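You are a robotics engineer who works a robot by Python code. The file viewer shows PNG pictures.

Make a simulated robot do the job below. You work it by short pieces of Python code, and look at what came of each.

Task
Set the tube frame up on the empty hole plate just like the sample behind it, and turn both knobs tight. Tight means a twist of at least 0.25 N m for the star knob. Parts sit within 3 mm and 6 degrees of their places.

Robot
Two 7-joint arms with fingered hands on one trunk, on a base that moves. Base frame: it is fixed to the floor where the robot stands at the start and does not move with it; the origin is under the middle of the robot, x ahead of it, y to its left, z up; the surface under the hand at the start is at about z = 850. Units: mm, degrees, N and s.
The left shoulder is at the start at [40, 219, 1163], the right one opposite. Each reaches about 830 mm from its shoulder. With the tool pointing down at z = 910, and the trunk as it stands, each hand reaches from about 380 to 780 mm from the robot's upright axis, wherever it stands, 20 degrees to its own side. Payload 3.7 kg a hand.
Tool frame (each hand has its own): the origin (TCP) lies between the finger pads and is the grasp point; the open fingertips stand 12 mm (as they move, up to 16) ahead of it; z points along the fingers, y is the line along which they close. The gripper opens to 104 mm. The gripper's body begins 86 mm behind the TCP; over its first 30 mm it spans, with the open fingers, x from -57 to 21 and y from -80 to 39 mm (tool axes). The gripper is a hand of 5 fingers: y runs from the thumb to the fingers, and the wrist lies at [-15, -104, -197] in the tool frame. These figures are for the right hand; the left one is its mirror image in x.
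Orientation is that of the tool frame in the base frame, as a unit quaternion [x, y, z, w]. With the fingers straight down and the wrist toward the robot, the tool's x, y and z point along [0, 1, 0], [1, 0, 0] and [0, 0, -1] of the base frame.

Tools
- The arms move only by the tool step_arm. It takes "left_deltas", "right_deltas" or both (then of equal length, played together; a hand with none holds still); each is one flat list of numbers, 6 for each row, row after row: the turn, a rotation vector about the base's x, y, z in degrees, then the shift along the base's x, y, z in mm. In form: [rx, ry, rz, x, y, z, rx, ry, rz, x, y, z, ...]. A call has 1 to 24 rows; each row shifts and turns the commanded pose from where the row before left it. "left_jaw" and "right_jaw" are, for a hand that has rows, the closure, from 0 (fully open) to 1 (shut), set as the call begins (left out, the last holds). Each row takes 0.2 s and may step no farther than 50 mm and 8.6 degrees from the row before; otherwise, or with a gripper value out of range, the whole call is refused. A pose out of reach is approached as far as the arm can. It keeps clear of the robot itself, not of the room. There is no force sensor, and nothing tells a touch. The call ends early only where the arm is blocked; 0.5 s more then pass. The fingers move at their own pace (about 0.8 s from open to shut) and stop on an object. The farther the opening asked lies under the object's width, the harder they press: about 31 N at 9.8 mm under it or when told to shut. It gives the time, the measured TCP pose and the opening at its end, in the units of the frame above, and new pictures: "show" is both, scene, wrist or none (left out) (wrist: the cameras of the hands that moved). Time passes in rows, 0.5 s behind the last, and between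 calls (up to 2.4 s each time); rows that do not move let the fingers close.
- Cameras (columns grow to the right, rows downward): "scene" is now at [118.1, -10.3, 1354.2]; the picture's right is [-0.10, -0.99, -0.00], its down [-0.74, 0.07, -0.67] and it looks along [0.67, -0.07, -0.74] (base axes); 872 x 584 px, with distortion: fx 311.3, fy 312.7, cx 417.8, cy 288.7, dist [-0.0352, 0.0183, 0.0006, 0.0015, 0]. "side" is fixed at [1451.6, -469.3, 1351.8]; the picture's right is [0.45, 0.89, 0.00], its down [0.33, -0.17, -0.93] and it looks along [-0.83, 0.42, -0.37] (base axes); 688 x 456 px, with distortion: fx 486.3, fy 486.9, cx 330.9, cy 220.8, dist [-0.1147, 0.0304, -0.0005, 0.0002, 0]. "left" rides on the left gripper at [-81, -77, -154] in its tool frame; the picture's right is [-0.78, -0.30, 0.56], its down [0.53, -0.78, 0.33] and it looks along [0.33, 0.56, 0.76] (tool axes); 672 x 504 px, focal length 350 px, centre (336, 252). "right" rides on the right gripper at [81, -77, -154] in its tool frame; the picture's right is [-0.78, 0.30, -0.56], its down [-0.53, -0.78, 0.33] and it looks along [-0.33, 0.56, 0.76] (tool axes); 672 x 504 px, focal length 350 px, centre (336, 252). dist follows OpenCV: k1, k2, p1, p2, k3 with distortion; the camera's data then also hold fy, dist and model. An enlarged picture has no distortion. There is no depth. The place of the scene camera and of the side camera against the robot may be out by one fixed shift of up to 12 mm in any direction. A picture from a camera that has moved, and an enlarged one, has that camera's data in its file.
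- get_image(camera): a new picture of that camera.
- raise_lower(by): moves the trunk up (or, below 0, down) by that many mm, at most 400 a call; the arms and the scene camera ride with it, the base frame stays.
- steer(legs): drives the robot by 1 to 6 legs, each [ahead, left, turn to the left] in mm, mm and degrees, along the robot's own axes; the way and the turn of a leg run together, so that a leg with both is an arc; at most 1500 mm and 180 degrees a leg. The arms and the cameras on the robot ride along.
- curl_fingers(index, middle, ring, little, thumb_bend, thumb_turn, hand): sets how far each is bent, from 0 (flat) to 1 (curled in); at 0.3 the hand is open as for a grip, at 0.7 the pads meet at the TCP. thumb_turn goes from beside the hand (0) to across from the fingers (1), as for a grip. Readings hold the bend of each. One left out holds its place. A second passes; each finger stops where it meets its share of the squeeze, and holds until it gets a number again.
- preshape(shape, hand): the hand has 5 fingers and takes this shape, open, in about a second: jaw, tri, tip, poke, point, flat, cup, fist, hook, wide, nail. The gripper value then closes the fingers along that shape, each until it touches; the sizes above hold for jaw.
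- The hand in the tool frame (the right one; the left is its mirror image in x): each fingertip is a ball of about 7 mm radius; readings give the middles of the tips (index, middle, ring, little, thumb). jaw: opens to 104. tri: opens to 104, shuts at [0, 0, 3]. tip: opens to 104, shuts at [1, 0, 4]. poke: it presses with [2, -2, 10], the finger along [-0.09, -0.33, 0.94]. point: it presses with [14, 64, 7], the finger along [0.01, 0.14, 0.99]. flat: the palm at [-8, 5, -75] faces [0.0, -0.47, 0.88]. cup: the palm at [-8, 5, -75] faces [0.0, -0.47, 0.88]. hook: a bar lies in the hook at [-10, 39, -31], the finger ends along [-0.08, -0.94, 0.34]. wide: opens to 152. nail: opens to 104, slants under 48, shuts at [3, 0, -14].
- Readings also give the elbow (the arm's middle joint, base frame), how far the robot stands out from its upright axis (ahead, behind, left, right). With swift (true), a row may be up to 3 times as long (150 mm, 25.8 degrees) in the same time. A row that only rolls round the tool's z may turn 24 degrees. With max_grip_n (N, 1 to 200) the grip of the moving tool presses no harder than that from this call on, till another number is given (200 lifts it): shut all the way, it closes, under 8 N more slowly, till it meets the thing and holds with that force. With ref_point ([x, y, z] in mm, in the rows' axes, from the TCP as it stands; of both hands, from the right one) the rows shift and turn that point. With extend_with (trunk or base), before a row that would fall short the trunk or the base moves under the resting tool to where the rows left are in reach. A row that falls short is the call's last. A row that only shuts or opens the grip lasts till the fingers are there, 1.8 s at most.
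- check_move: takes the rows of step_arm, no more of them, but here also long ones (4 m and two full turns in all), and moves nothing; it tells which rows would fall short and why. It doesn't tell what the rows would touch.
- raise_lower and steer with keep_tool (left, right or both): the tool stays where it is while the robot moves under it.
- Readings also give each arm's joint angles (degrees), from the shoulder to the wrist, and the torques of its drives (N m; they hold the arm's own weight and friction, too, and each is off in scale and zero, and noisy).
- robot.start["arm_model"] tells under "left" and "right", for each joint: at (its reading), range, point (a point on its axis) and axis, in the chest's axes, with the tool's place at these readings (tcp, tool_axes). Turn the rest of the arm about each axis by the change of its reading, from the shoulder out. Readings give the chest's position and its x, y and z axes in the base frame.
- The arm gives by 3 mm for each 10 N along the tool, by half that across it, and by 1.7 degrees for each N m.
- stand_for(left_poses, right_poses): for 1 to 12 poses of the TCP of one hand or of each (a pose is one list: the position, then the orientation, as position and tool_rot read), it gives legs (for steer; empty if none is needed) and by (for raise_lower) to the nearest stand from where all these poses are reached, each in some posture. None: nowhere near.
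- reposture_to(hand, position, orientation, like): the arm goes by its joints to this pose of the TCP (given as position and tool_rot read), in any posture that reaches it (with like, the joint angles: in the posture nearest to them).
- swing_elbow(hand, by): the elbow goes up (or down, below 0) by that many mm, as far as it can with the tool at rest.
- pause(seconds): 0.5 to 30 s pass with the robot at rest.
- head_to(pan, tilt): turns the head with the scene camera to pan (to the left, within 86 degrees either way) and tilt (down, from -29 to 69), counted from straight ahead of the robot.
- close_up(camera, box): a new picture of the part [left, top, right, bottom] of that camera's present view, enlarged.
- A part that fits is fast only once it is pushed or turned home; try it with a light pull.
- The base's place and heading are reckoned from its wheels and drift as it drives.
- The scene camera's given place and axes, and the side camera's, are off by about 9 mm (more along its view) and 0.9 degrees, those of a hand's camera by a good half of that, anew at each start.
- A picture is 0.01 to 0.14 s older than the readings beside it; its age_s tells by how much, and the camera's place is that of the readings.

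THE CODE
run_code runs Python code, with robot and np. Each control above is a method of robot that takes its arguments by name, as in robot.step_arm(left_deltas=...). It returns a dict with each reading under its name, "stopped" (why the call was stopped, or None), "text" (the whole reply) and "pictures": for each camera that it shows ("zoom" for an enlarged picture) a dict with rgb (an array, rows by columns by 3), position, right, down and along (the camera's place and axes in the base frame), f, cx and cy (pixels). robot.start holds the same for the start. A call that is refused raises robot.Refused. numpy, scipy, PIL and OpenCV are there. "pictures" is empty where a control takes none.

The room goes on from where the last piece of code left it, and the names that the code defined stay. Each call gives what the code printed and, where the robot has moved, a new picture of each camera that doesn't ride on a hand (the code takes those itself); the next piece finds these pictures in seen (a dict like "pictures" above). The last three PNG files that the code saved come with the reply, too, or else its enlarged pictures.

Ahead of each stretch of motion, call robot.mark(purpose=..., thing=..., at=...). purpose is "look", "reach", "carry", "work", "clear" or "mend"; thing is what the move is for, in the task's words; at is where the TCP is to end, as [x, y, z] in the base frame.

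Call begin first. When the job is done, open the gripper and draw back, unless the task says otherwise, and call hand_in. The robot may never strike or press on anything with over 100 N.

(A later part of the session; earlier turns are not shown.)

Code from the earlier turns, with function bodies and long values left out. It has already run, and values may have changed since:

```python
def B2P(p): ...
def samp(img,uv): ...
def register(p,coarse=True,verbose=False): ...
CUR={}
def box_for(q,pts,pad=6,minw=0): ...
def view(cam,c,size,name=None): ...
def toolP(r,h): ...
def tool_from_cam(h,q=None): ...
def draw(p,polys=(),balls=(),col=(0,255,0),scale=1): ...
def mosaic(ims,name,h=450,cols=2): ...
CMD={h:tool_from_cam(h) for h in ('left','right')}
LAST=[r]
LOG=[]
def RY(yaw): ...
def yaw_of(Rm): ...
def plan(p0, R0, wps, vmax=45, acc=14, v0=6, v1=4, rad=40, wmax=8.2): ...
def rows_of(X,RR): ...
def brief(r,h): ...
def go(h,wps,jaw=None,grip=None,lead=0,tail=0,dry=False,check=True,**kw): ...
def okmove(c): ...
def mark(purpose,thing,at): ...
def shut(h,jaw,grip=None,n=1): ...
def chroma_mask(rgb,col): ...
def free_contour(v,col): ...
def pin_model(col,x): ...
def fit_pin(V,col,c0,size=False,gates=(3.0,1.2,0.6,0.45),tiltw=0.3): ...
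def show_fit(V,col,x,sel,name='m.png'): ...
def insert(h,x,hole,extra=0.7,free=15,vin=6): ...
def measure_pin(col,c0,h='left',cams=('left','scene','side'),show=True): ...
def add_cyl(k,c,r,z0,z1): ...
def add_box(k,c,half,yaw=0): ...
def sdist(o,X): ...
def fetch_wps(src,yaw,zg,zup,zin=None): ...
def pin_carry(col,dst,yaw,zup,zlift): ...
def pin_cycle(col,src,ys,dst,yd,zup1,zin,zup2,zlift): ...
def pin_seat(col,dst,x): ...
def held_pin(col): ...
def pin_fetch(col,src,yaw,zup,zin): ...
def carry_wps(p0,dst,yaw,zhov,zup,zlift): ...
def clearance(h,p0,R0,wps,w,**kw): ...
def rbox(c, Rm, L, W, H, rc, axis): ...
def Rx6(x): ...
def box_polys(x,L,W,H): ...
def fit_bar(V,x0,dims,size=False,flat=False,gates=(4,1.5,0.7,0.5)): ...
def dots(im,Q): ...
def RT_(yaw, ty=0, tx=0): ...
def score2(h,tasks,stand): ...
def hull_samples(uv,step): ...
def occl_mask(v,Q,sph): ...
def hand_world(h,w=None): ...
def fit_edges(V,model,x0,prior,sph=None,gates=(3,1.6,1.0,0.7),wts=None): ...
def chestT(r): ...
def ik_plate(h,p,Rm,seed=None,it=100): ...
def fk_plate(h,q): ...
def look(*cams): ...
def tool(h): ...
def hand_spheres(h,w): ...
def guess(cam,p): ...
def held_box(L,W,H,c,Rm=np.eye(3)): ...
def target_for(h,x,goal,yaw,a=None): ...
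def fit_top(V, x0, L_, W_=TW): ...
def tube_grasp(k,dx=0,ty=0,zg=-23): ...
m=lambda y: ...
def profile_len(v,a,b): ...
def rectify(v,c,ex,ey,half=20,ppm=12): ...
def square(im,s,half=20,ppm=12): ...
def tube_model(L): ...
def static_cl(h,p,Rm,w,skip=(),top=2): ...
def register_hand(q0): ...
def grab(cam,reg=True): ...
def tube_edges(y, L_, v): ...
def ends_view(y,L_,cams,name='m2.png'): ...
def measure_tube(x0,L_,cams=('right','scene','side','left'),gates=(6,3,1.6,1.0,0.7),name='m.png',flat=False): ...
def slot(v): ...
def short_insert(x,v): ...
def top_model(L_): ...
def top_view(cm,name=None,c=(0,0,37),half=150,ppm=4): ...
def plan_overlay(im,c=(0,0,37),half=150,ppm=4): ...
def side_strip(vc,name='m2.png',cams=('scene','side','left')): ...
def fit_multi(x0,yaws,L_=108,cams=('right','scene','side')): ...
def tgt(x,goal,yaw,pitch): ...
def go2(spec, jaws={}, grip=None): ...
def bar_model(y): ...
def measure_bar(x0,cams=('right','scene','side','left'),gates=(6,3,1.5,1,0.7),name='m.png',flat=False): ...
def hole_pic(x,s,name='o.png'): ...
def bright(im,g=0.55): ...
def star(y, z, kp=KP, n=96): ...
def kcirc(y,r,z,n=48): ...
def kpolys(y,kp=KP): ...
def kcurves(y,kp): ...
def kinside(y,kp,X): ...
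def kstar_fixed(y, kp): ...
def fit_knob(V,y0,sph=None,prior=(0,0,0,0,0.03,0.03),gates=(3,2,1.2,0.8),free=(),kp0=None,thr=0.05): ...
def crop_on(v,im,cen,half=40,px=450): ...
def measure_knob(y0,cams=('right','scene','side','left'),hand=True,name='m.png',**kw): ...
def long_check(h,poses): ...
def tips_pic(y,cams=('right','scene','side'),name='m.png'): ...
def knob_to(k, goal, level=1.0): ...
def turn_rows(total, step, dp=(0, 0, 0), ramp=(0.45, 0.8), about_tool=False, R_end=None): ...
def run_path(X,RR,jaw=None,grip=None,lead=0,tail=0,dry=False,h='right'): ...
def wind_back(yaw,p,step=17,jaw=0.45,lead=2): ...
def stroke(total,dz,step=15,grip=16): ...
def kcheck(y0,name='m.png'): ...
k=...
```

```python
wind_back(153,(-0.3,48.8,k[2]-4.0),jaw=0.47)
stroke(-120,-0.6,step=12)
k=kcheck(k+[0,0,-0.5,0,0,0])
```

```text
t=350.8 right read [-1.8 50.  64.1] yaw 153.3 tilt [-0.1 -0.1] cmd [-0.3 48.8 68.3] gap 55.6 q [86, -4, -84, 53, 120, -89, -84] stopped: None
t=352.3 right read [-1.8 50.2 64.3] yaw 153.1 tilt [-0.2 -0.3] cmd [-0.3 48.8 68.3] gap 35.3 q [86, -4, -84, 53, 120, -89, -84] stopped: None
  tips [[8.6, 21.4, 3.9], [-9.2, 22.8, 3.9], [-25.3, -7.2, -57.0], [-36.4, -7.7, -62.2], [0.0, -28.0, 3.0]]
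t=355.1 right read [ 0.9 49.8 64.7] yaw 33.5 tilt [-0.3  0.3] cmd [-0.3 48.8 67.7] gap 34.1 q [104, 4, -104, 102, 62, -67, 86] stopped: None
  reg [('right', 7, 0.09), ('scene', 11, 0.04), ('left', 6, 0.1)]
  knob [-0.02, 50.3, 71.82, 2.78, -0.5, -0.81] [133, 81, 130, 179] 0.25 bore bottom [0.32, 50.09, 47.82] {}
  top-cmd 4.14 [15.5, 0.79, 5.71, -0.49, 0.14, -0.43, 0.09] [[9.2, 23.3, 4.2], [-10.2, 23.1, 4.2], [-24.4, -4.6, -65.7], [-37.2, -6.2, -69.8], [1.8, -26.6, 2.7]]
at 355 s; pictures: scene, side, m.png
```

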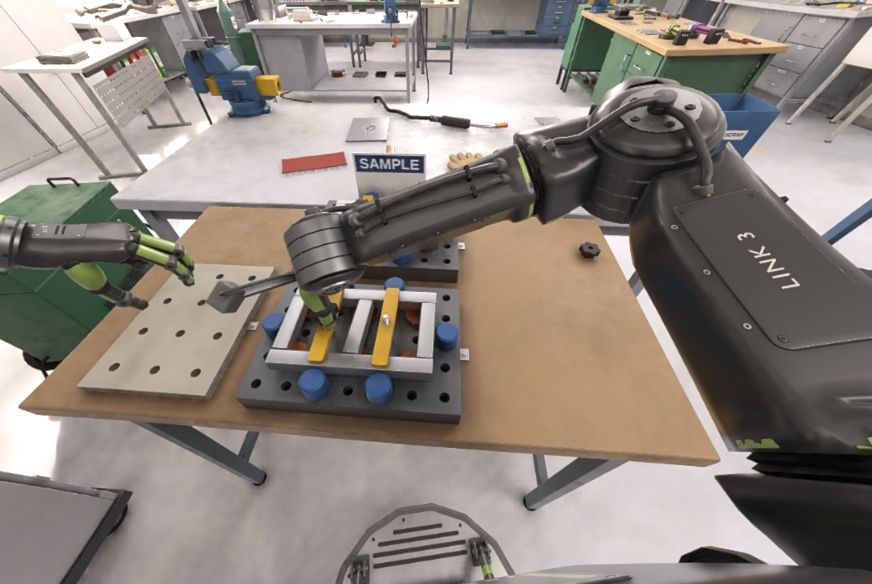

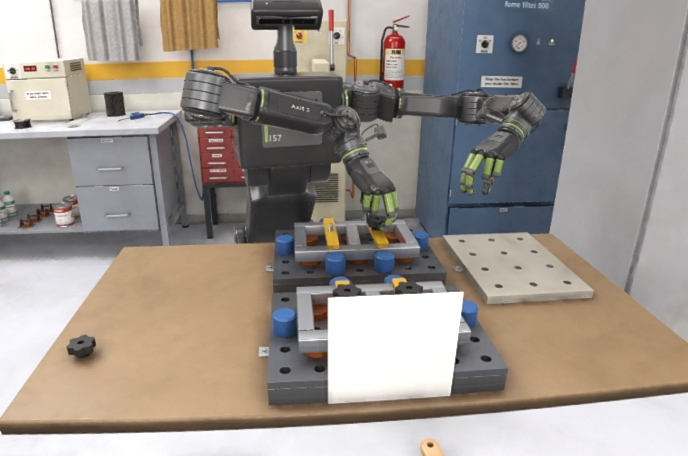

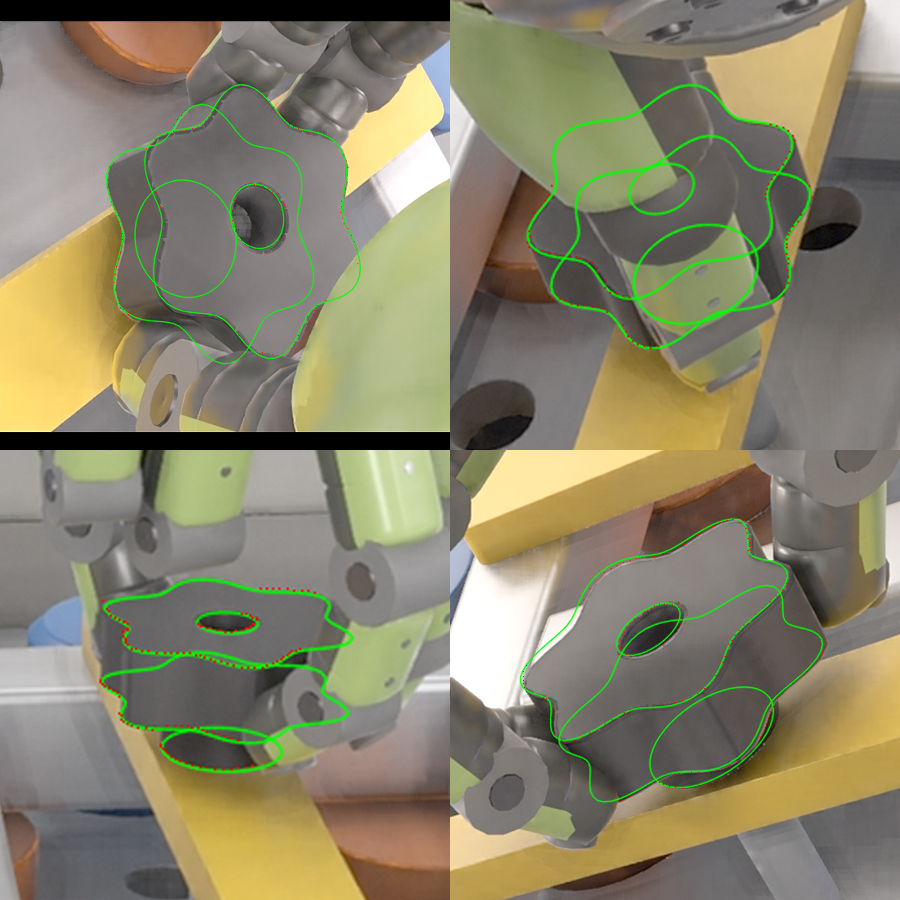

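```python
tool('right')
for h,cm,r in LOG[-22:]:
    p,_=toolP(r,'right'); print(r['time_s'],(p-cm[0]).round(1),r['chest position'],round(B2P(np.array(r['left_position']))[2],1),r['trunk travel left (down, up)'])
print(LAST[0]['text'][:1500])
```

```text
tool cam [ 1.7 51.6 64.5] yaw 33.46 [-0.1  0.2] cam-read [ 0.8  1.8 -0.2] cam-cmd [ 2.   2.8 -3.1]
281.7 [-1.3  0.7  0.6] [165.5, 42.8, 1168.8] 126.6 [-401.0, 70.0]
283.3 [ 0.5  0.9 -1.4] [165.5, 43.4, 1161.8] 126.6 [-400.0, 71.0]
285.7 [-0.7  1.1 -2. ] [165.5, 43.4, 1161.9] 126.7 [-400.0, 71.0]
290.8 [ 1.3  0.6 -1.5] [169.6, 44.7, 1165.2] 125.2 [-400.0, 71.0]
291.7 [ 0.3 -0.1 -0.7] [169.5, 44.8, 1165.2] 125.1 [-400.0, 71.0]
292.6 [ 0.3  0.1 -1. ] [169.6, 44.7, 1165.2] 125.1 [-400.0, 71.0]
293.4 [-0.8  0.4  0.6] [169.6, 44.8, 1165.2] 125.1 [-400.0, 71.0]
294.4 [-0.   0.   0.1] [169.5, 44.5, 1165.2] 125.2 [-400.0, 71.0]
295.1 [-0.   0.   2.2] [168.6, 44.8, 1166.9] 125.3 [-400.0, 71.0]
300.2 [ 0.6 -0.2  2.2] [170.1, 46.6, 1161.7] 125.1 [-400.0, 71.0]
304.5 [0.  1.  0.9] [168.9, 45.9, 1157.4] 125.6 [-400.0, 71.0]
309.4 [ 0.4  1.6 -0. ] [169.5, 46.4, 1162.9] 125.2 [-400.0, 71.0]
313.8 [-0.9 -0.1 -0.3] [169.8, 45.6, 1166.2] 125.2 [-400.0, 71.0]
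318.7 [1.2 1.8 0.2] [168.7, 46.5, 1166.5] 124.8 [-400.0, 71.0]
323.0 [-1.   1.9 -0.5] [169.1, 46.5, 1162.3] 125.6 [-404.0, 67.0]
328.3 [0.9 0.2 1. ] [169.2, 46.0, 1166.2] 124.8 [-399.0, 72.0]
332.6 [-1.2  0.6 -1.8] [169.3, 45.8, 1163.8] 125.2 [-399.0, 72.0]
337.5 [ 1.5  0.7 -2.2] [169.7, 45.6, 1162.0] 125.4 [-399.0, 72.0]
341.8 [-0.1  0.3 -3.1] [168.5, 45.6, 1166.0] 125.4 [-399.0, 72.0]
346.7 [ 1.  -0.3 -1.1] [170.0, 45.5, 1160.8] 125.7 [-399.0, 72.0]
350.8 [-1.5  1.2 -4.2] [168.9, 45.0, 1162.7] 125.6 [-399.0, 72.0]
355.1 [ 1.2  1.  -3. ] [169.2, 45.4, 1160.8] 125.7 [-399.0, 72.0]
time_s: 355.1
left_position: [688.5, 291.1, 1018.1]
left_tool_rot: [0.986, 0.11, 0.013, 0.123]
left_finger_gap: 59.1
left_shape: tri
left_bend: [0.47, 0.48, 0.95, 0.96, 0.47, 1.0]
left_fingertips: [[-9.1, 35.4, 4.2], [8.9, 35.7, 3.7], [25.3, -7.3, -55.3], [36.0, -8.7, -61.7], [0.5, -37.6, 3.6]]
left_joint angles: [74.0, 77.3, -66.1, 90.1, 129.0, -68.9, -59.4]
left_joint torques: [9.99, 3.31, 6.91, 0.2, 0.75, 0.49, 0.03]
left_elbow: [390.5, 534.9, 1147.4]
right_position: [621.1, 72.3, 957.1]
right_tool_rot: [0.635, 0.772, 0.002, -0.003]
right_finger_gap: 34.1
right_shape: tri
right_bend: [0.58, 0.58, 1.0, 1.0, 0.56, 1.0]
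right_fingertips: [[9.2, 23.3, 4.2], [-10.2, 23.1, 4.2], [-24.4, -4.6, -65.7], [-37.2, -6.2, -69.8], [1.8, -26.6, 2.7]]
right_joint angles: [103.5, 4.4, -104.4, 102.1, 62.1, -66.6, 85.7]
right_joint torques: [15.5, 0.79, 5.71, -0.49, 0.14, -0.43, 0.09]
right_elbow: [464.2, -243.9, 1230.3]
right joints allow a turn about the tool's z of: [90.0, -150.0]
trunk travel left (down, up): [-399.0, 72.0]
robot x, y, heading: [166.7, 45.3, -11.2]
stands out: [522.0, 344.0, 587.0, 282.0]
chest position: [169.2, 45.4, 1160.8]
chest axes: [[0.9811, -0.1936, -0.0028], [0.1936, 0.9811, -0.0031], [0.0034, 0.0024, 1.0]]
head pan, tilt: [-5.8, 47.7]
at 355 s; pictures: none, as the robot has not moved
```

```python
X,RR=turn_rows(-60,12,(0,0,-0.2)); run_path(X,RR)
k=kcheck(k+[0,0,-0.25,0,0,0]); tool('right')
```

```text
t=356.9 right read [ 2.6 49.5 63.9] yaw -27.0 tilt [0.1 0.2] cmd [-0.3 48.8 67.5] gap 33.7 q [94, -13, -95, 80, 66, -109, 128] stopped: None
  reg [('right', 8, 0.14), ('scene', 9, 0.05), ('left', 6, 0.05)]
  knob [-0.03, 50.04, 71.51, 5.82, -0.17, 0.61] [146, 142, 50, 142] 0.23 bore bottom [-0.28, 49.97, 47.51] {}
  top-cmd 4.03 [13.75, -1.12, 5.52, 0.41, 0.75, -1.01, -0.06] [[8.8, 22.8, 3.8], [-8.7, 23.3, 4.6], [-24.4, -4.6, -65.7], [-37.2, -6.2, -69.8], [-0.1, -26.6, 3.8]]
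  tool cam [ 2.5 48.9 64.1] yaw -26.85 [0.4 0. ] cam-read [-0.2 -0.6  0.2] cam-cmd [ 2.8  0.1 -3.4]
at 357 s; pictures: scene, side, m.png
```

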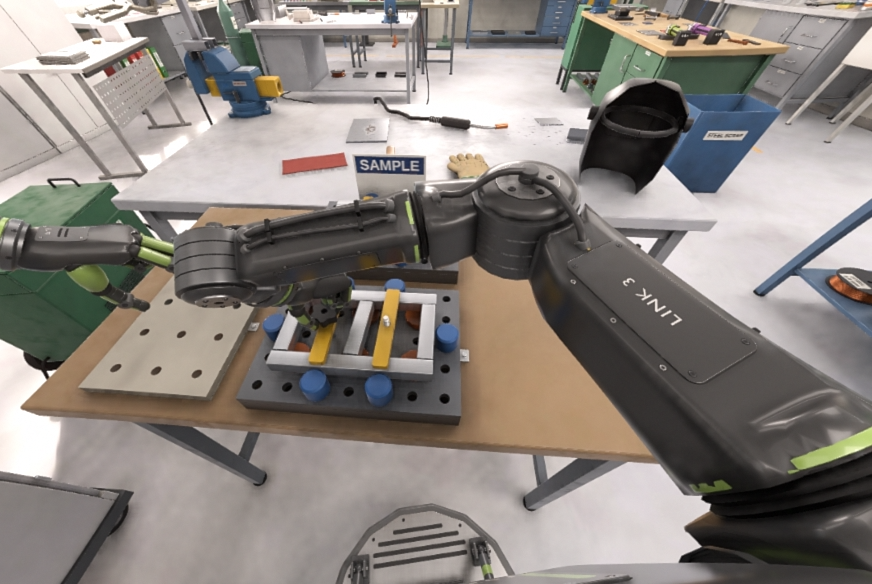

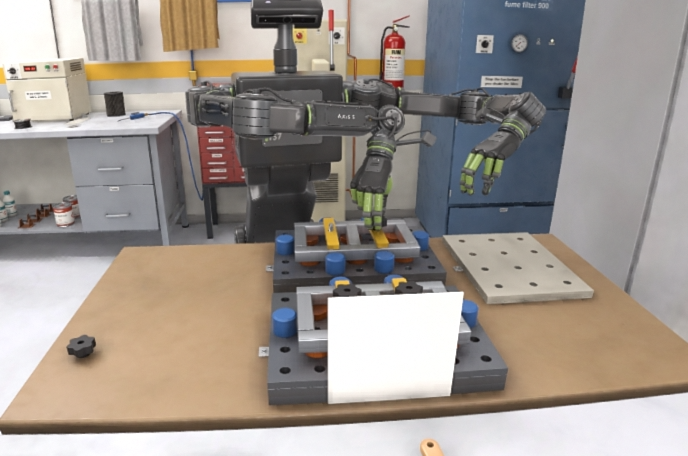

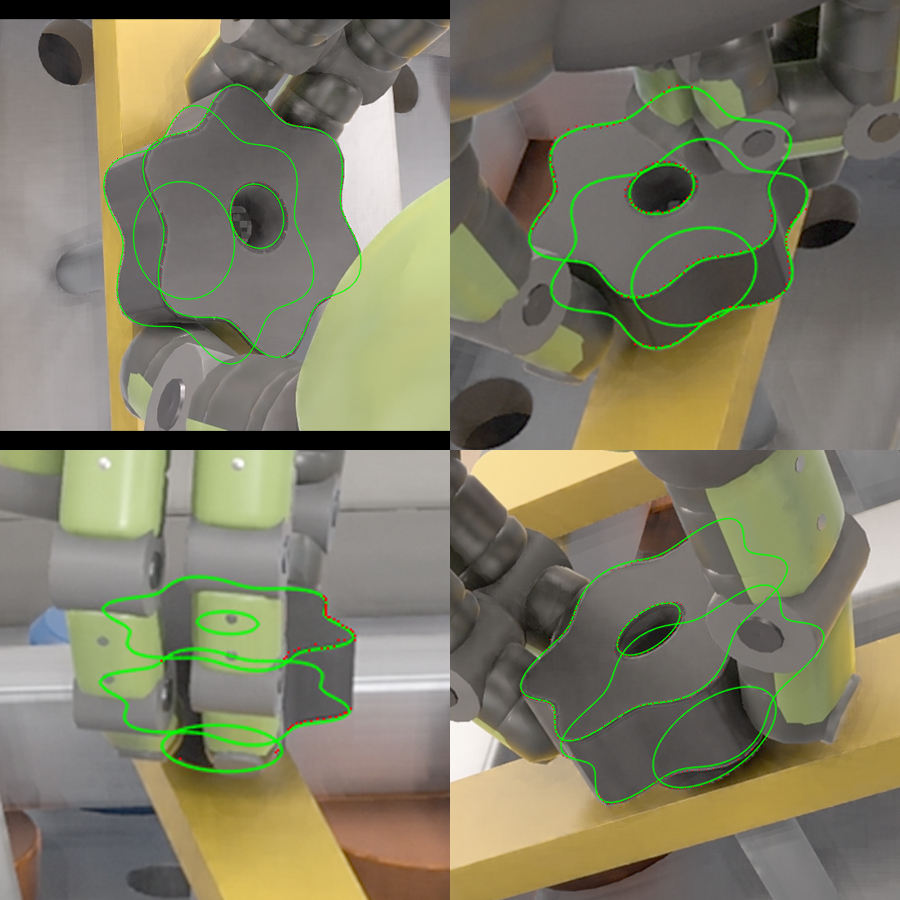

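```python
wind_back(155.8,(-0.5,48.8,70.9),jaw=0.47)
shut('right',1.0,30)
def tstate(k0,name='m.png'):
    look('right','scene','side','left'); y=measure_knob(k0,gates=(4,3,2,1.2,0.8),name=name)
    yc=yaw_of(CMD['right'][1]); yr=yaw_of(toolP(LAST[0],'right')[1]); ycam=yaw_of(tool_from_cam('right')[1])
    w=lambda a:(a+180)%360-180
    print('  hand lag read %.2f cam %.2f | knob lag %.1f'%(w(yr-yc),w(ycam-yc),(y[3]+30-yc+30)%60-30),LAST[0]['right_joint torques'],np.array(LAST[0]['right_fingertips'])[[0,1,4]].tolist()); return y
X,RR=turn_rows(-60,10,(0,0,-0.25)); run_path(X,RR)
k=tstate(k+[0,0,-0.25,0,0,0])
```

```text
t=361.8 right read [-1.3 50.3 67.3] yaw 156.1 tilt [-0.  -0.2] cmd [-0.5 48.8 70.9] gap 55.0 q [87, -6, -84, 51, 120, -92, -87] stopped: None
t=363.5 right read [-1.6 50.7 67.1] yaw 156.0 tilt [-0.  -0.2] cmd [-0.5 48.8 70.9] gap 31.5 q [87, -6, -84, 51, 120, -91, -87] stopped: None
  tips [[8.6, 21.5, 3.7], [-8.4, 20.9, 4.1], [-24.5, -6.6, -60.4], [-36.0, -8.4, -66.4], [0.7, -28.4, 2.3]]
t=365.8 right read [ 0.8 51.  67.7] yaw 96.2 tilt [-0.3  0.4] cmd [-0.5 48.8 70.7] gap 27.6 q [93, 13, -94, 89, 100, -50, -12] stopped: None
  reg [('right', 3, 0.06), ('scene', 12, 0.05), ('left', 6, 0.05)]
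  knob [-0.01, 50.01, 71.55, 6.39, 0.13, -0.85] [144, 167, 192, 70] 0.19 bore bottom [0.34, 50.06, 47.56] {}
  hand lag read 0.39 cam 0.28 | knob lag 0.6 [17.72, 1.09, 6.34, -0.11, 0.62, -0.71, 0.17] [[8.6, 22.2, 4.1], [-8.4, 22.2, 4.4], [0.1, -26.0, 2.7]]
at 366 s; pictures: scene, side, m.png
```

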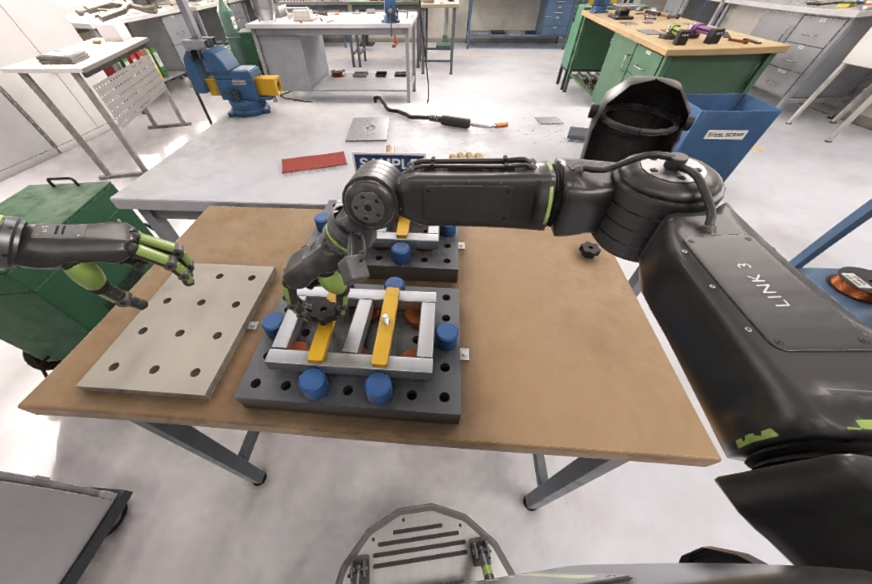

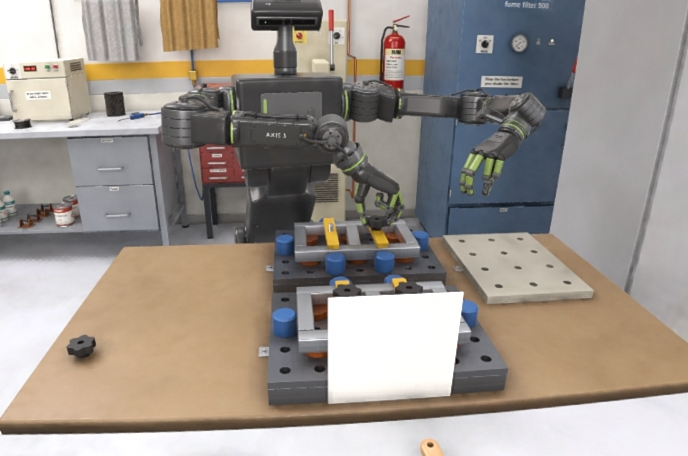

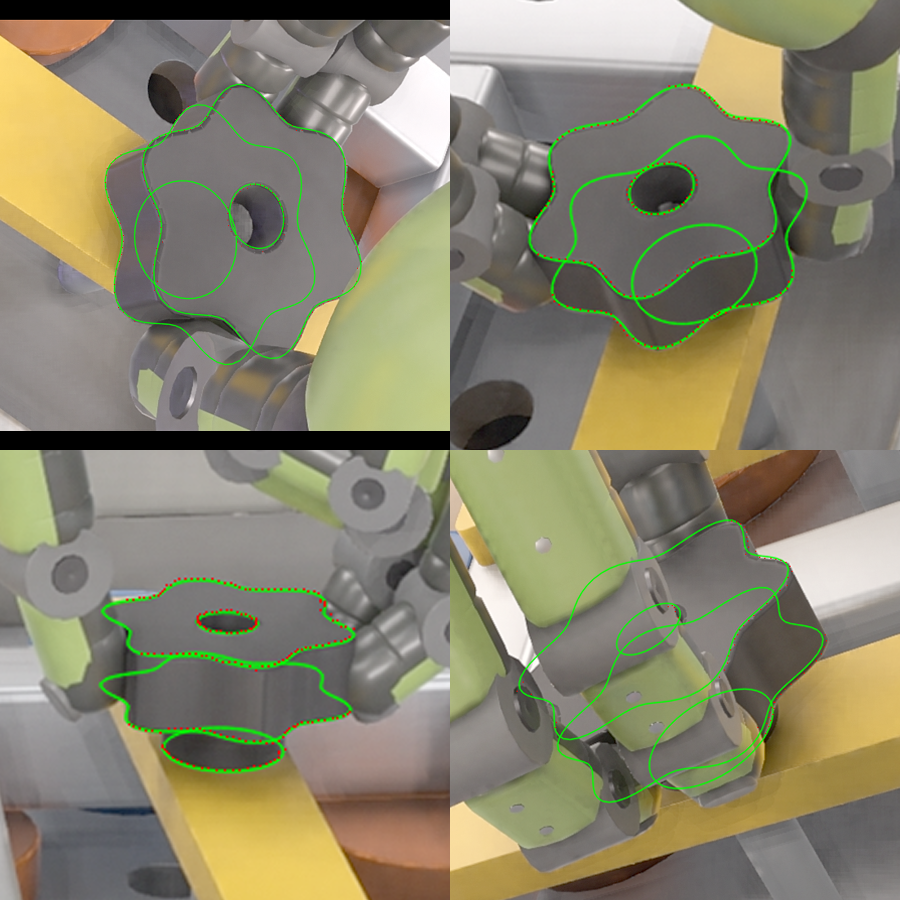

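```python
X,RR=turn_rows(-35,8,(0,0,-0.15)); run_path(X,RR)
k=tstate(k+[0,0,-0.15,-32,0,0])
```

```text
t=367.5 right read [ 1.  51.3 67.4] yaw 61.0 tilt [0.  0.3] cmd [-0.5 48.8 70.5] gap 27.9 q [101, 11, -103, 101, 69, -50, 52] stopped: None
  reg [('right', 4, 0.04), ('scene', 11, 0.05), ('left', 6, 0.04)]
  knob [-0.19, 50.2, 71.27, -27.79, -0.09, -0.35] [140, 104, 181, 175] 0.22 bore bottom [-0.04, 50.16, 47.27] {}
  hand lag read 0.16 cam 0.11 | knob lag 1.4 [16.63, 1.65, 6.41, 0.16, 0.22, -0.09, 0.18] [[8.6, 22.2, 4.1], [-8.4, 22.2, 4.4], [0.1, -26.0, 2.7]]
at 367 s; pictures: scene, side, m.png
```

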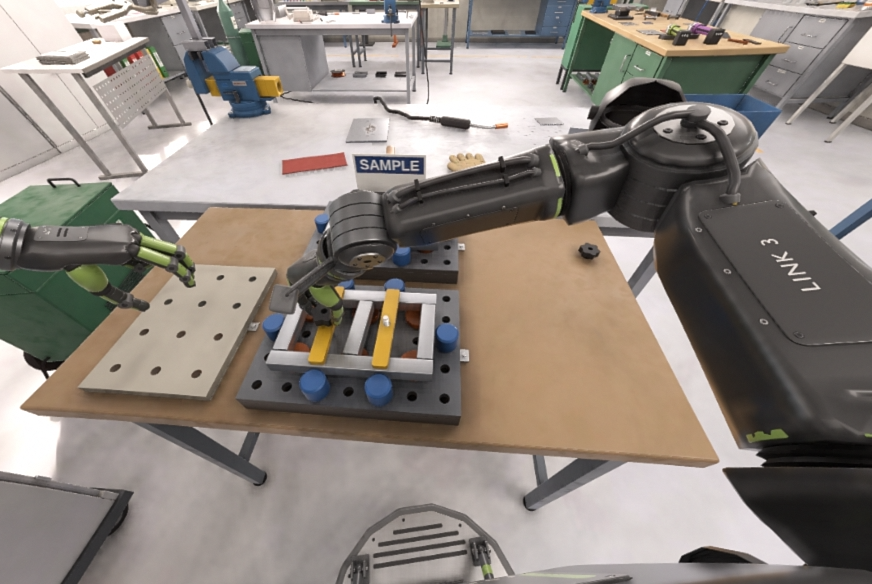

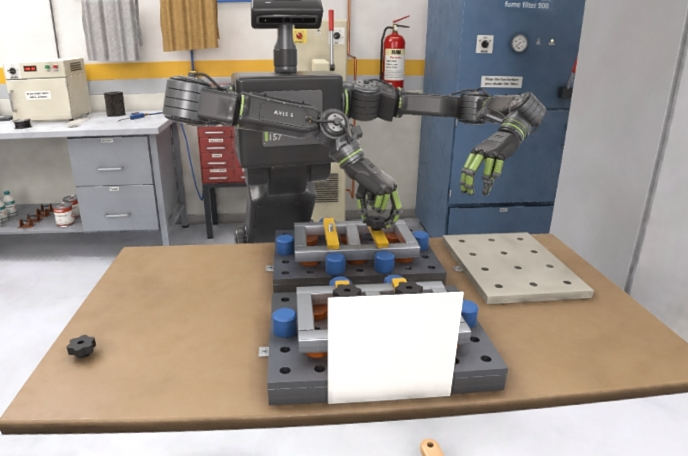

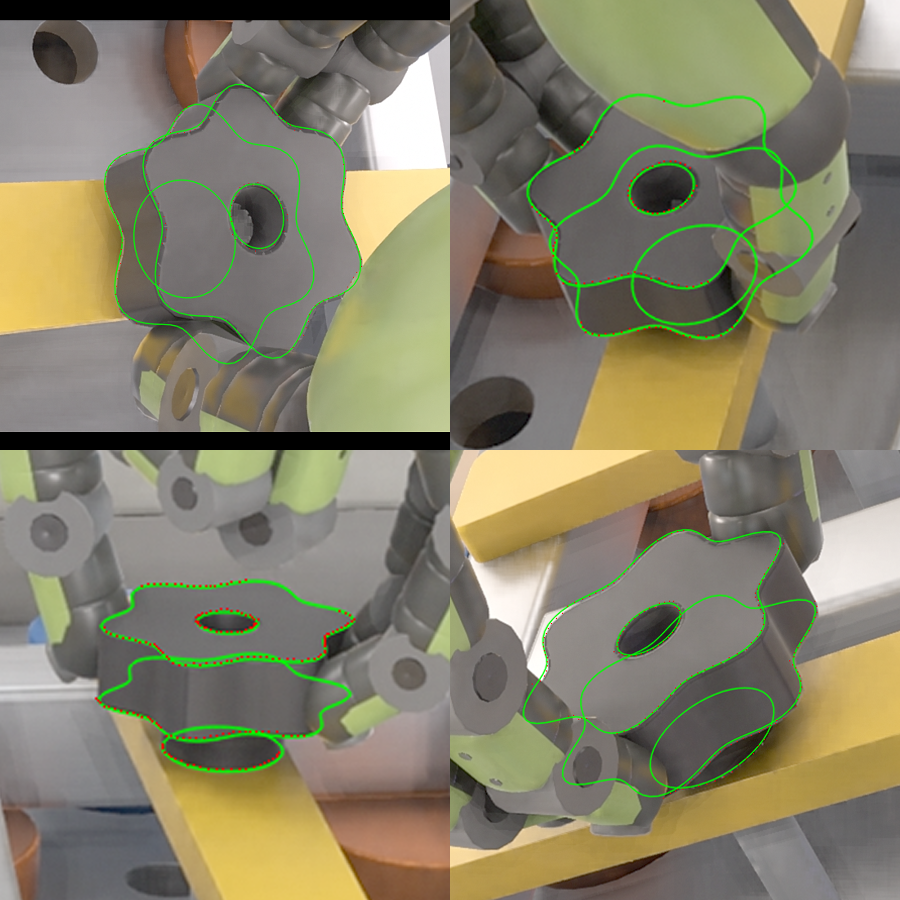

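```python
def klag(y): return (y[3]+30-yaw_of(CMD['right'][1])+30)%60-30
def tstate2(k0,turned,name='m.png'):
    # try several phases, since the knob may have stopped
    look('right','scene','side','left'); V=[]
    for c in ('right','scene','side','left'):
        if CUR[c].get('rms',0)<1:
            try: V.append(view(c,np.array(k0[:3])-[0,0,10],95))
            except Exception: pass
    sph=hand_world('right'); best=None
    for d in np.arange(0,60,10):
        y,kp,sel,med=fit_knob(V,np.r_[k0[:3],k0[3]+turned+d,0,0],sph,gates=(3,1.5,0.8)); s=sum(len(q[0]) for q in sel)/(med+0.1)
        if best is None or s>best[0]: best=(s,y)
    return tstate(best[1],name)
for d in (-35,-25,-25):
    X,RR=turn_rows(d,8,(0,0,d/240)); run_path(X,RR)
    k=tstate2(k,d)
    if abs(klag(k))>5: break
```

```text
t=369.1 right read [ 2.2 49.1 66.7] yaw 26.0 tilt [0.2 0.2] cmd [-0.5 48.8 70.4] gap 28.2 q [103, 2, -103, 101, 62, -73, 93] stopped: None
  reg [('right', 5, 0.1), ('scene', 11, 0.04), ('left', 5, 0.06)]
  reg [('right', 6, 0.09), ('scene', 11, 0.04), ('left', 5, 0.05)]
  knob [-0.43, 50.37, 70.96, -3.08, 0.09, -0.03] [68, 33, 82, 202] 0.17 bore bottom [-0.41, 50.41, 46.96] {}
  hand lag read 0.16 cam -0.07 | knob lag 1.1 [14.71, -0.32, 6.69, 0.43, 0.39, -0.08, 0.05] [[8.6, 22.2, 4.1], [-6.9, 21.1, 4.1], [0.9, -26.0, 3.0]]
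t=370.5 right read [ 3.3 49.  66.5] yaw 0.8 tilt [0.3 0.3] cmd [-0.5 48.8 70.2] gap 26.6 q [96, -5, -97, 94, 60, -94, 110] stopped: None
  reg [('right', 7, 0.07), ('scene', 10, 0.03), ('left', 6, 0.06)]
  reg [('right', 7, 0.06), ('scene', 10, 0.04), ('left', 6, 0.05)]
  knob [0.07, 50.01, 70.72, -26.7, -0.64, -0.1] [139, 102, 46, 173] 0.23 bore bottom [0.11, 49.74, 46.72] {}
  hand lag read -0.00 cam -0.11 | knob lag 2.5 [14.44, -2.19, 6.59, 0.63, 0.45, 0.11, 0.02] [[10.9, 20.3, 4.6], [-6.6, 22.7, 3.9], [0.9, -26.0, 3.0]]
t=371.9 right read [ 3.2 48.7 66.4] yaw -24.1 tilt [0.4 0.1] cmd [-0.5 48.8 70.1] gap 27.2 q [94, -12, -94, 82, 65, -109, 126] stopped: None
  reg [('right', 7, 0.11), ('scene', 8, 0.04), ('left', 6, 0.04)]
  reg [('right', 7, 0.11), ('scene', 8, 0.04), ('left', 6, 0.06)]
  knob [-0.13, 50.18, 70.98, -57.61, -0.95, 0.02] [132, 143, 61, 126] 0.28 bore bottom [-0.14, 49.78, 46.98] {}
  hand lag read 0.14 cam -0.03 | knob lag -3.4 [14.74, -0.85, 6.4, 0.4, -0.08, 0.04, 0.18] [[10.0, 20.5, 4.3], [-12.3, 20.3, 4.1], [2.6, -27.4, 2.9]]
at 372 s; pictures: scene, side, m.png
```

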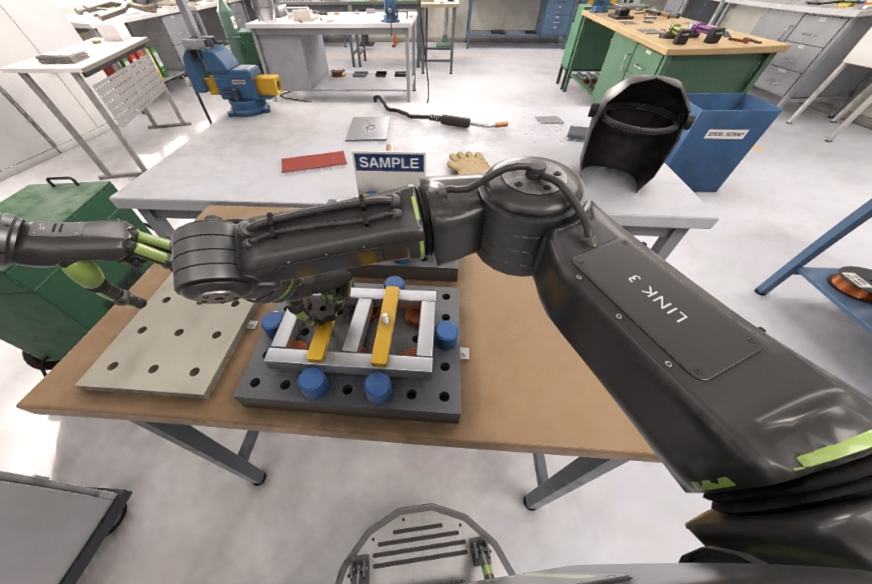

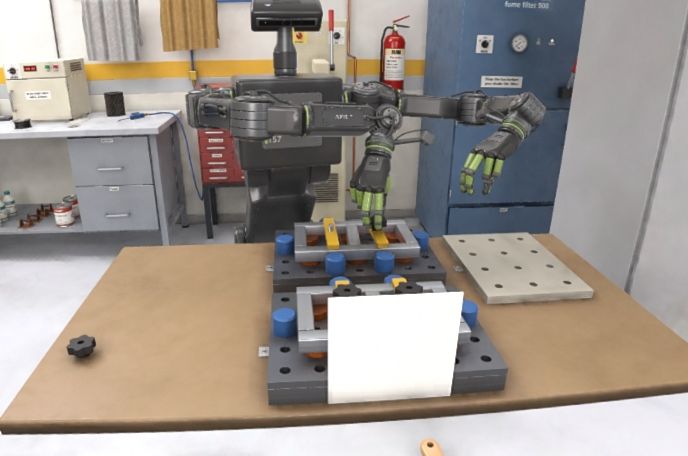

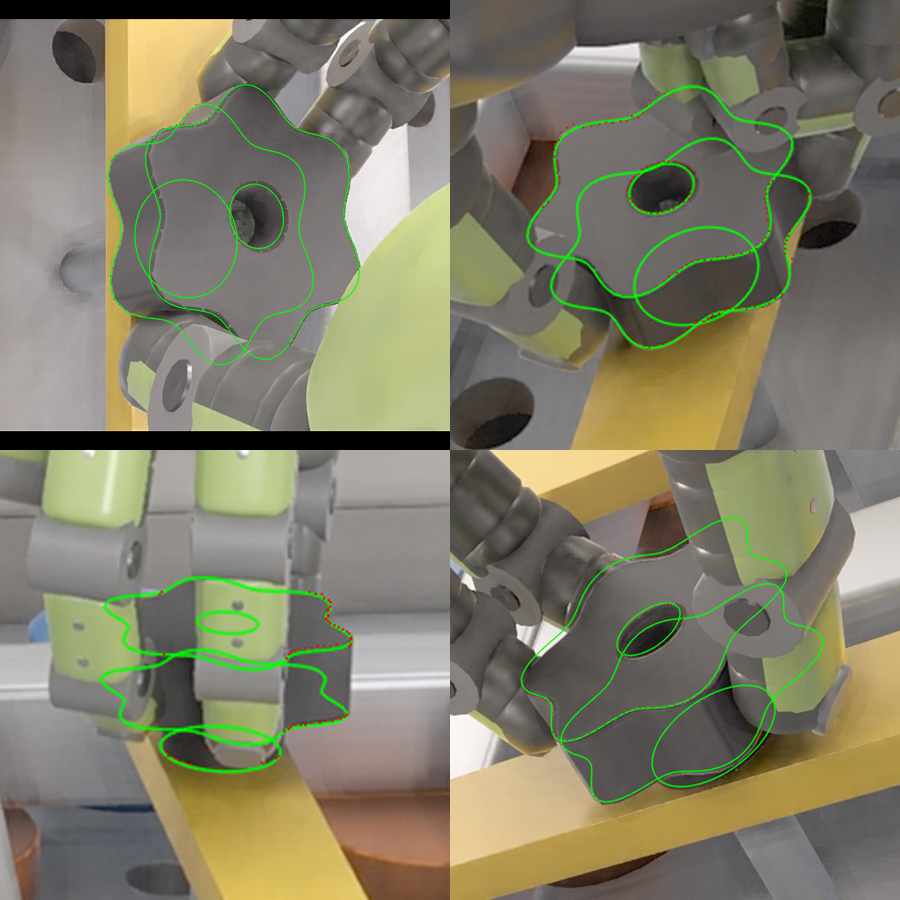

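```python
wind_back(152.4,(-0.5,48.8,70.3),jaw=0.47)
k=tstate2(k,0)
print(static_cl('right',toolP(LAST[0],'right')[0],CMD['right'][1],25,skip=('studL',)))
xl=measure_bar([0,50,42,1.5,3,0],cams=('scene','side','left'),name=None)
v=view('side',(0,50,50),60); v2=view('left',(0,50,50),50)
mosaic([crop_on(v,bright(v['rgb'],0.6),(0,50,52),half=25,px=600),crop_on(v2,bright(v2['rgb'],0.6),(0,50,52),half=25,px=600)],'n.png',h=600)
```

```text
t=376.3 right read [-0.8 50.1 66.4] yaw 152.7 tilt [-0.2 -0.2] cmd [-0.5 48.8 70.3] gap 55.2 q [86, -5, -81, 53, 118, -90, -83] stopped: None
  reg [('right', 1, 9), ('scene', 12, 0.04), ('left', 5, 0.03)]
  reg [('right', 1, 9), ('scene', 12, 0.04), ('left', 5, 0.04)]
  knob [-0.07, 50.2, 70.79, 2.25, -0.16, -0.22] [209, 126, 114] 0.26 bore bottom [0.02, 50.13, 46.79] {}
  hand lag read 0.35 cam 0.35 | knob lag -0.2 [18.24, -0.06, 4.97, 0.45, 0.7, -0.1, 0.07] [[8.6, 34.9, 4.0], [-9.1, 35.3, 3.9], [0.7, -35.8, 3.3]]
[(7.6, 'barL'), (30.6, 'near tube')]
  bar [0.01, 50.35, 41.82, 1.31, 4.87, -0.16] [180, 40, 301] 0.12
at 376 s; pictures: scene, side, m.png, n.png
```

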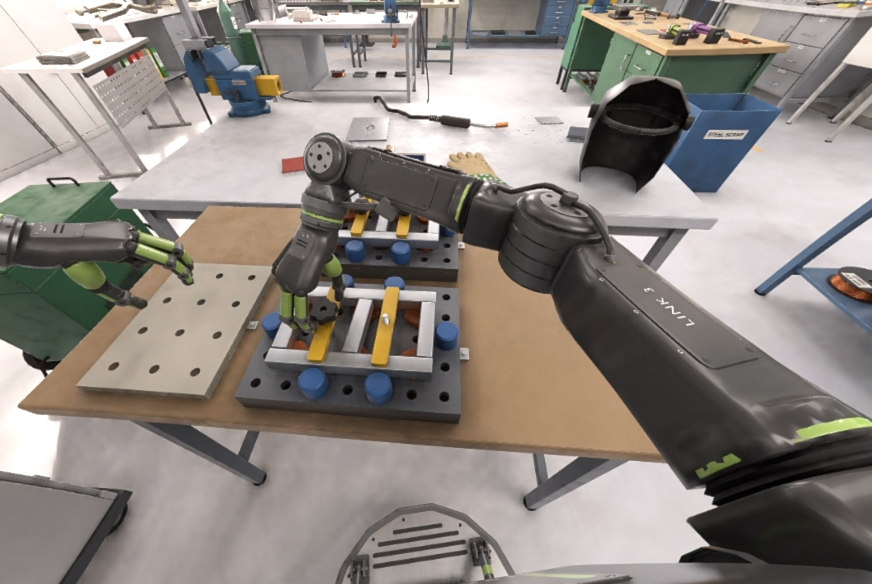

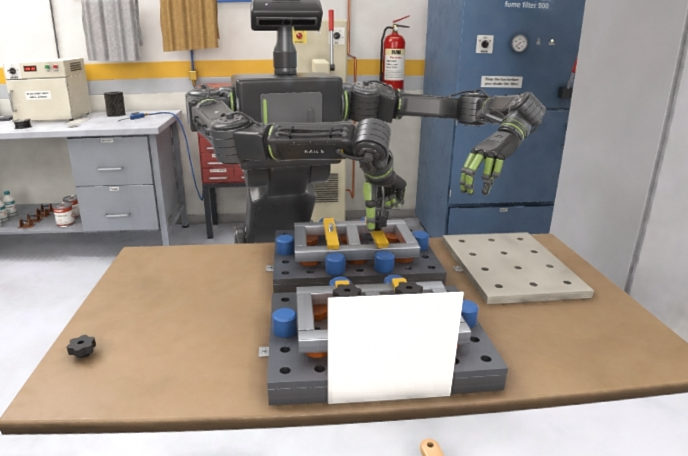

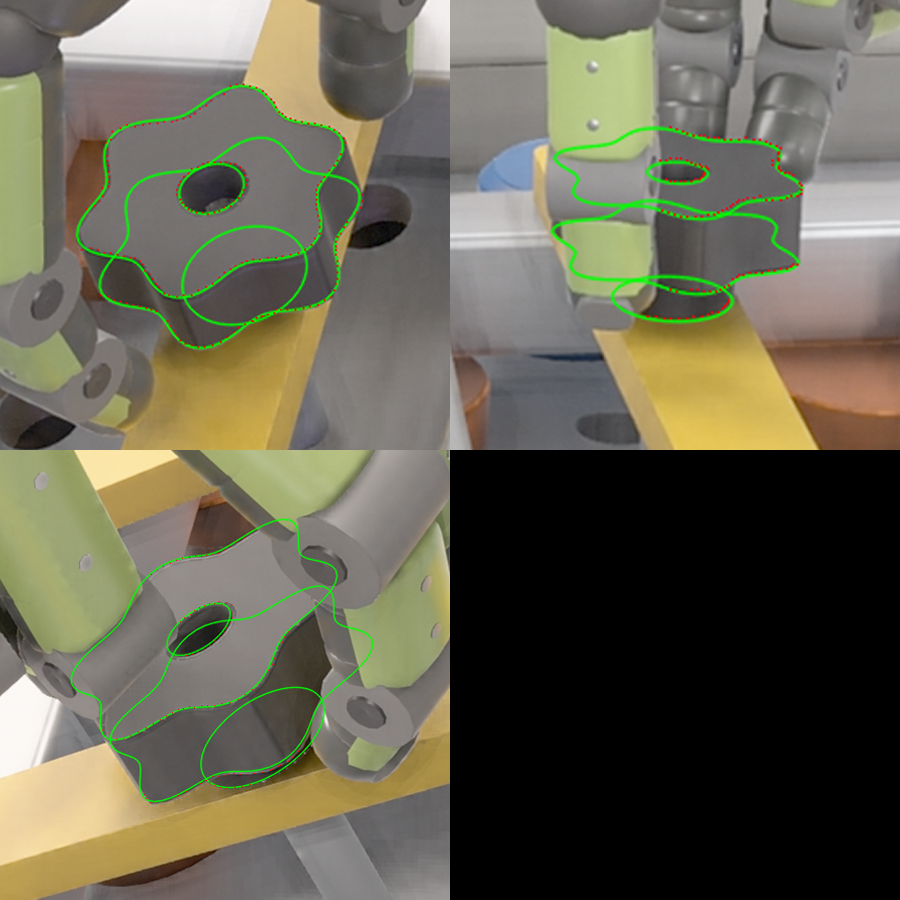

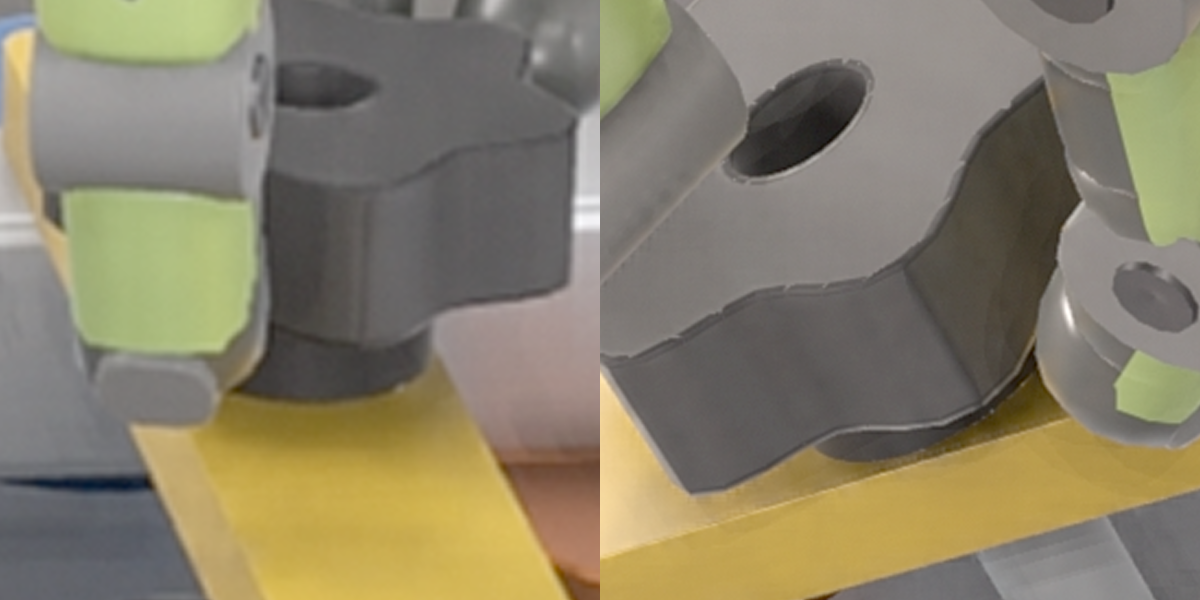

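```python
shut('right',1.0,28)
for d in (-25,-25,-25,-25):
    X,RR=turn_rows(d,7,(0,0,d/300)); run_path(X,RR)
    k=tstate2(k,d)
    if abs(klag(k))>4: break
```

```text
t=378.4 right read [-0.7 49.8 66.1] yaw 152.6 tilt [-0.2 -0.1] cmd [-0.5 48.8 70.3] gap 33.2 q [86, -5, -81, 53, 118, -90, -83] stopped: None
  tips [[9.1, 23.0, 4.2], [-9.3, 22.8, 3.4], [-24.2, -8.2, -62.2], [-35.6, -7.9, -68.7], [-0.2, -25.6, 3.5]]
t=379.9 right read [ 0.  49.3 65.8] yaw 128.0 tilt [-0.3 -0. ] cmd [-0.5 48.8 70.2] gap 31.0 q [88, 6, -86, 71, 116, -71, -56] stopped: None
  reg [('right', 3, 0.05), ('scene', 12, 0.05), ('left', 6, 0.05)]
  reg [('right', 3, 0.04), ('scene', 12, 0.05), ('left', 6, 0.05)]
  knob [0.1, 50.02, 70.97, -17.31, 0.04, -0.19] [146, 154, 158, 37] 0.2 bore bottom [0.18, 50.03, 46.97] {}
  hand lag read 0.63 cam 0.63 | knob lag 5.3 [17.47, -1.43, 6.98, 1.29, 1.39, 0.25, 0.35] [[9.4, 21.4, 2.0], [-7.5, 23.5, 2.5], [-0.9, -25.6, 2.3]]
at 380 s; pictures: scene, side, m.png
```

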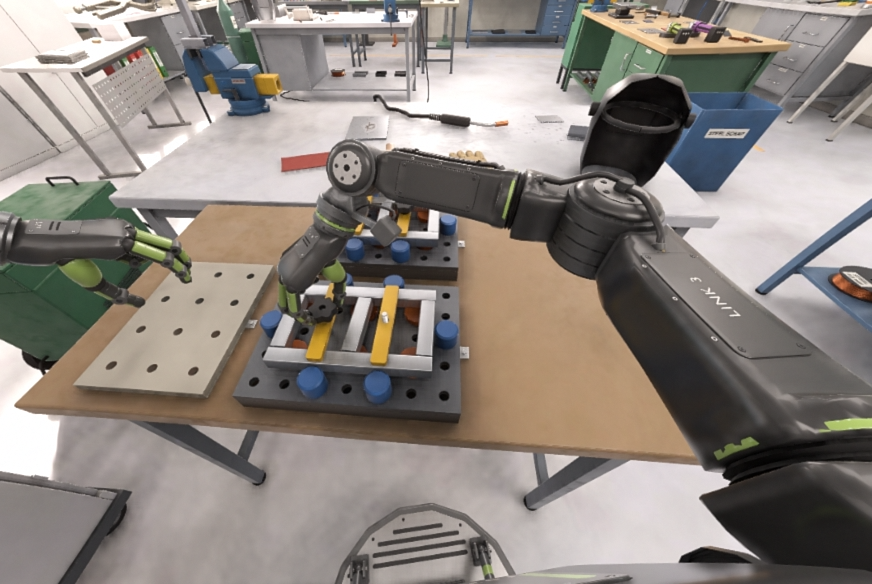

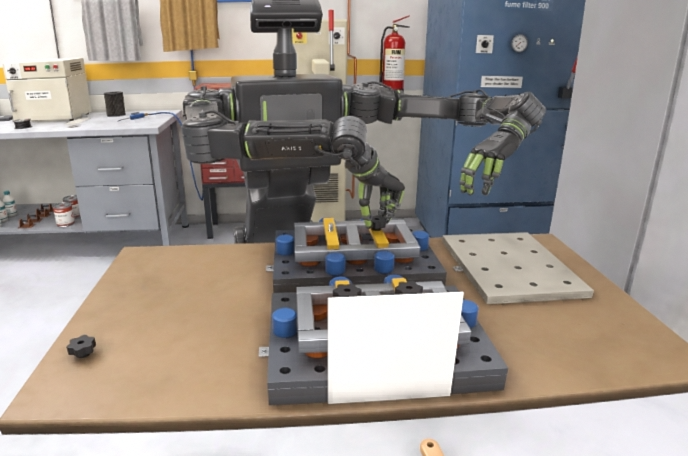

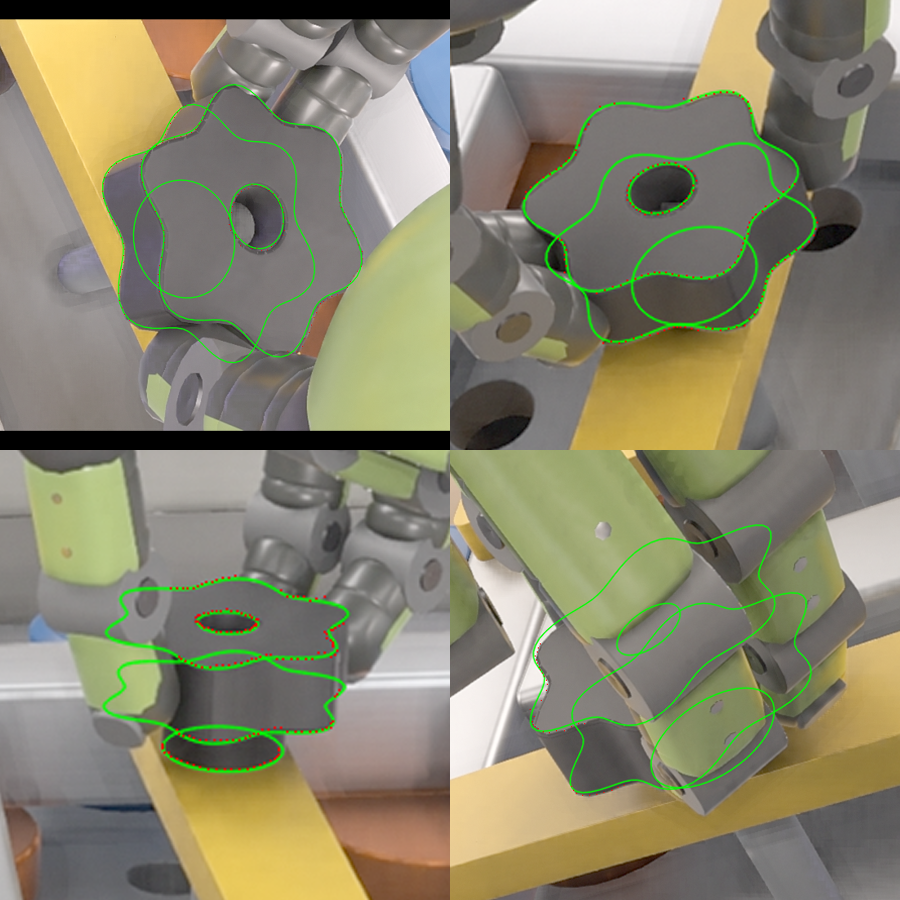

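```python
X,RR=turn_rows(-12,4,(0,0,0)); run_path(X,RR)
k=tstate2(k,-12)
```

```text
t=381.4 right read [ 0.2 49.8 65.9] yaw 115.8 tilt [-0.1 -0. ] cmd [-0.5 48.8 70.2] gap 31.1 q [89, 9, -88, 79, 112, -62, -41] stopped: None
  reg [('right', 3, 0.06), ('scene', 11, 0.04), ('left', 6, 0.08)]
  reg [('right', 3, 0.06), ('scene', 11, 0.05), ('left', 6, 0.08)]
  knob [0.09, 49.97, 71.04, 28.88, 0.27, -0.64] [142, 151, 167, 10] 0.16 bore bottom [0.36, 50.08, 47.04] {}
  hand lag read 0.44 cam 0.36 | knob lag 3.5 [17.98, -0.89, 6.95, 1.26, 1.22, 0.51, 0.45] [[9.4, 21.4, 2.0], [-7.5, 23.5, 2.5], [-0.6, -26.0, 2.8]]
at 381 s; pictures: scene, side, m.png
```

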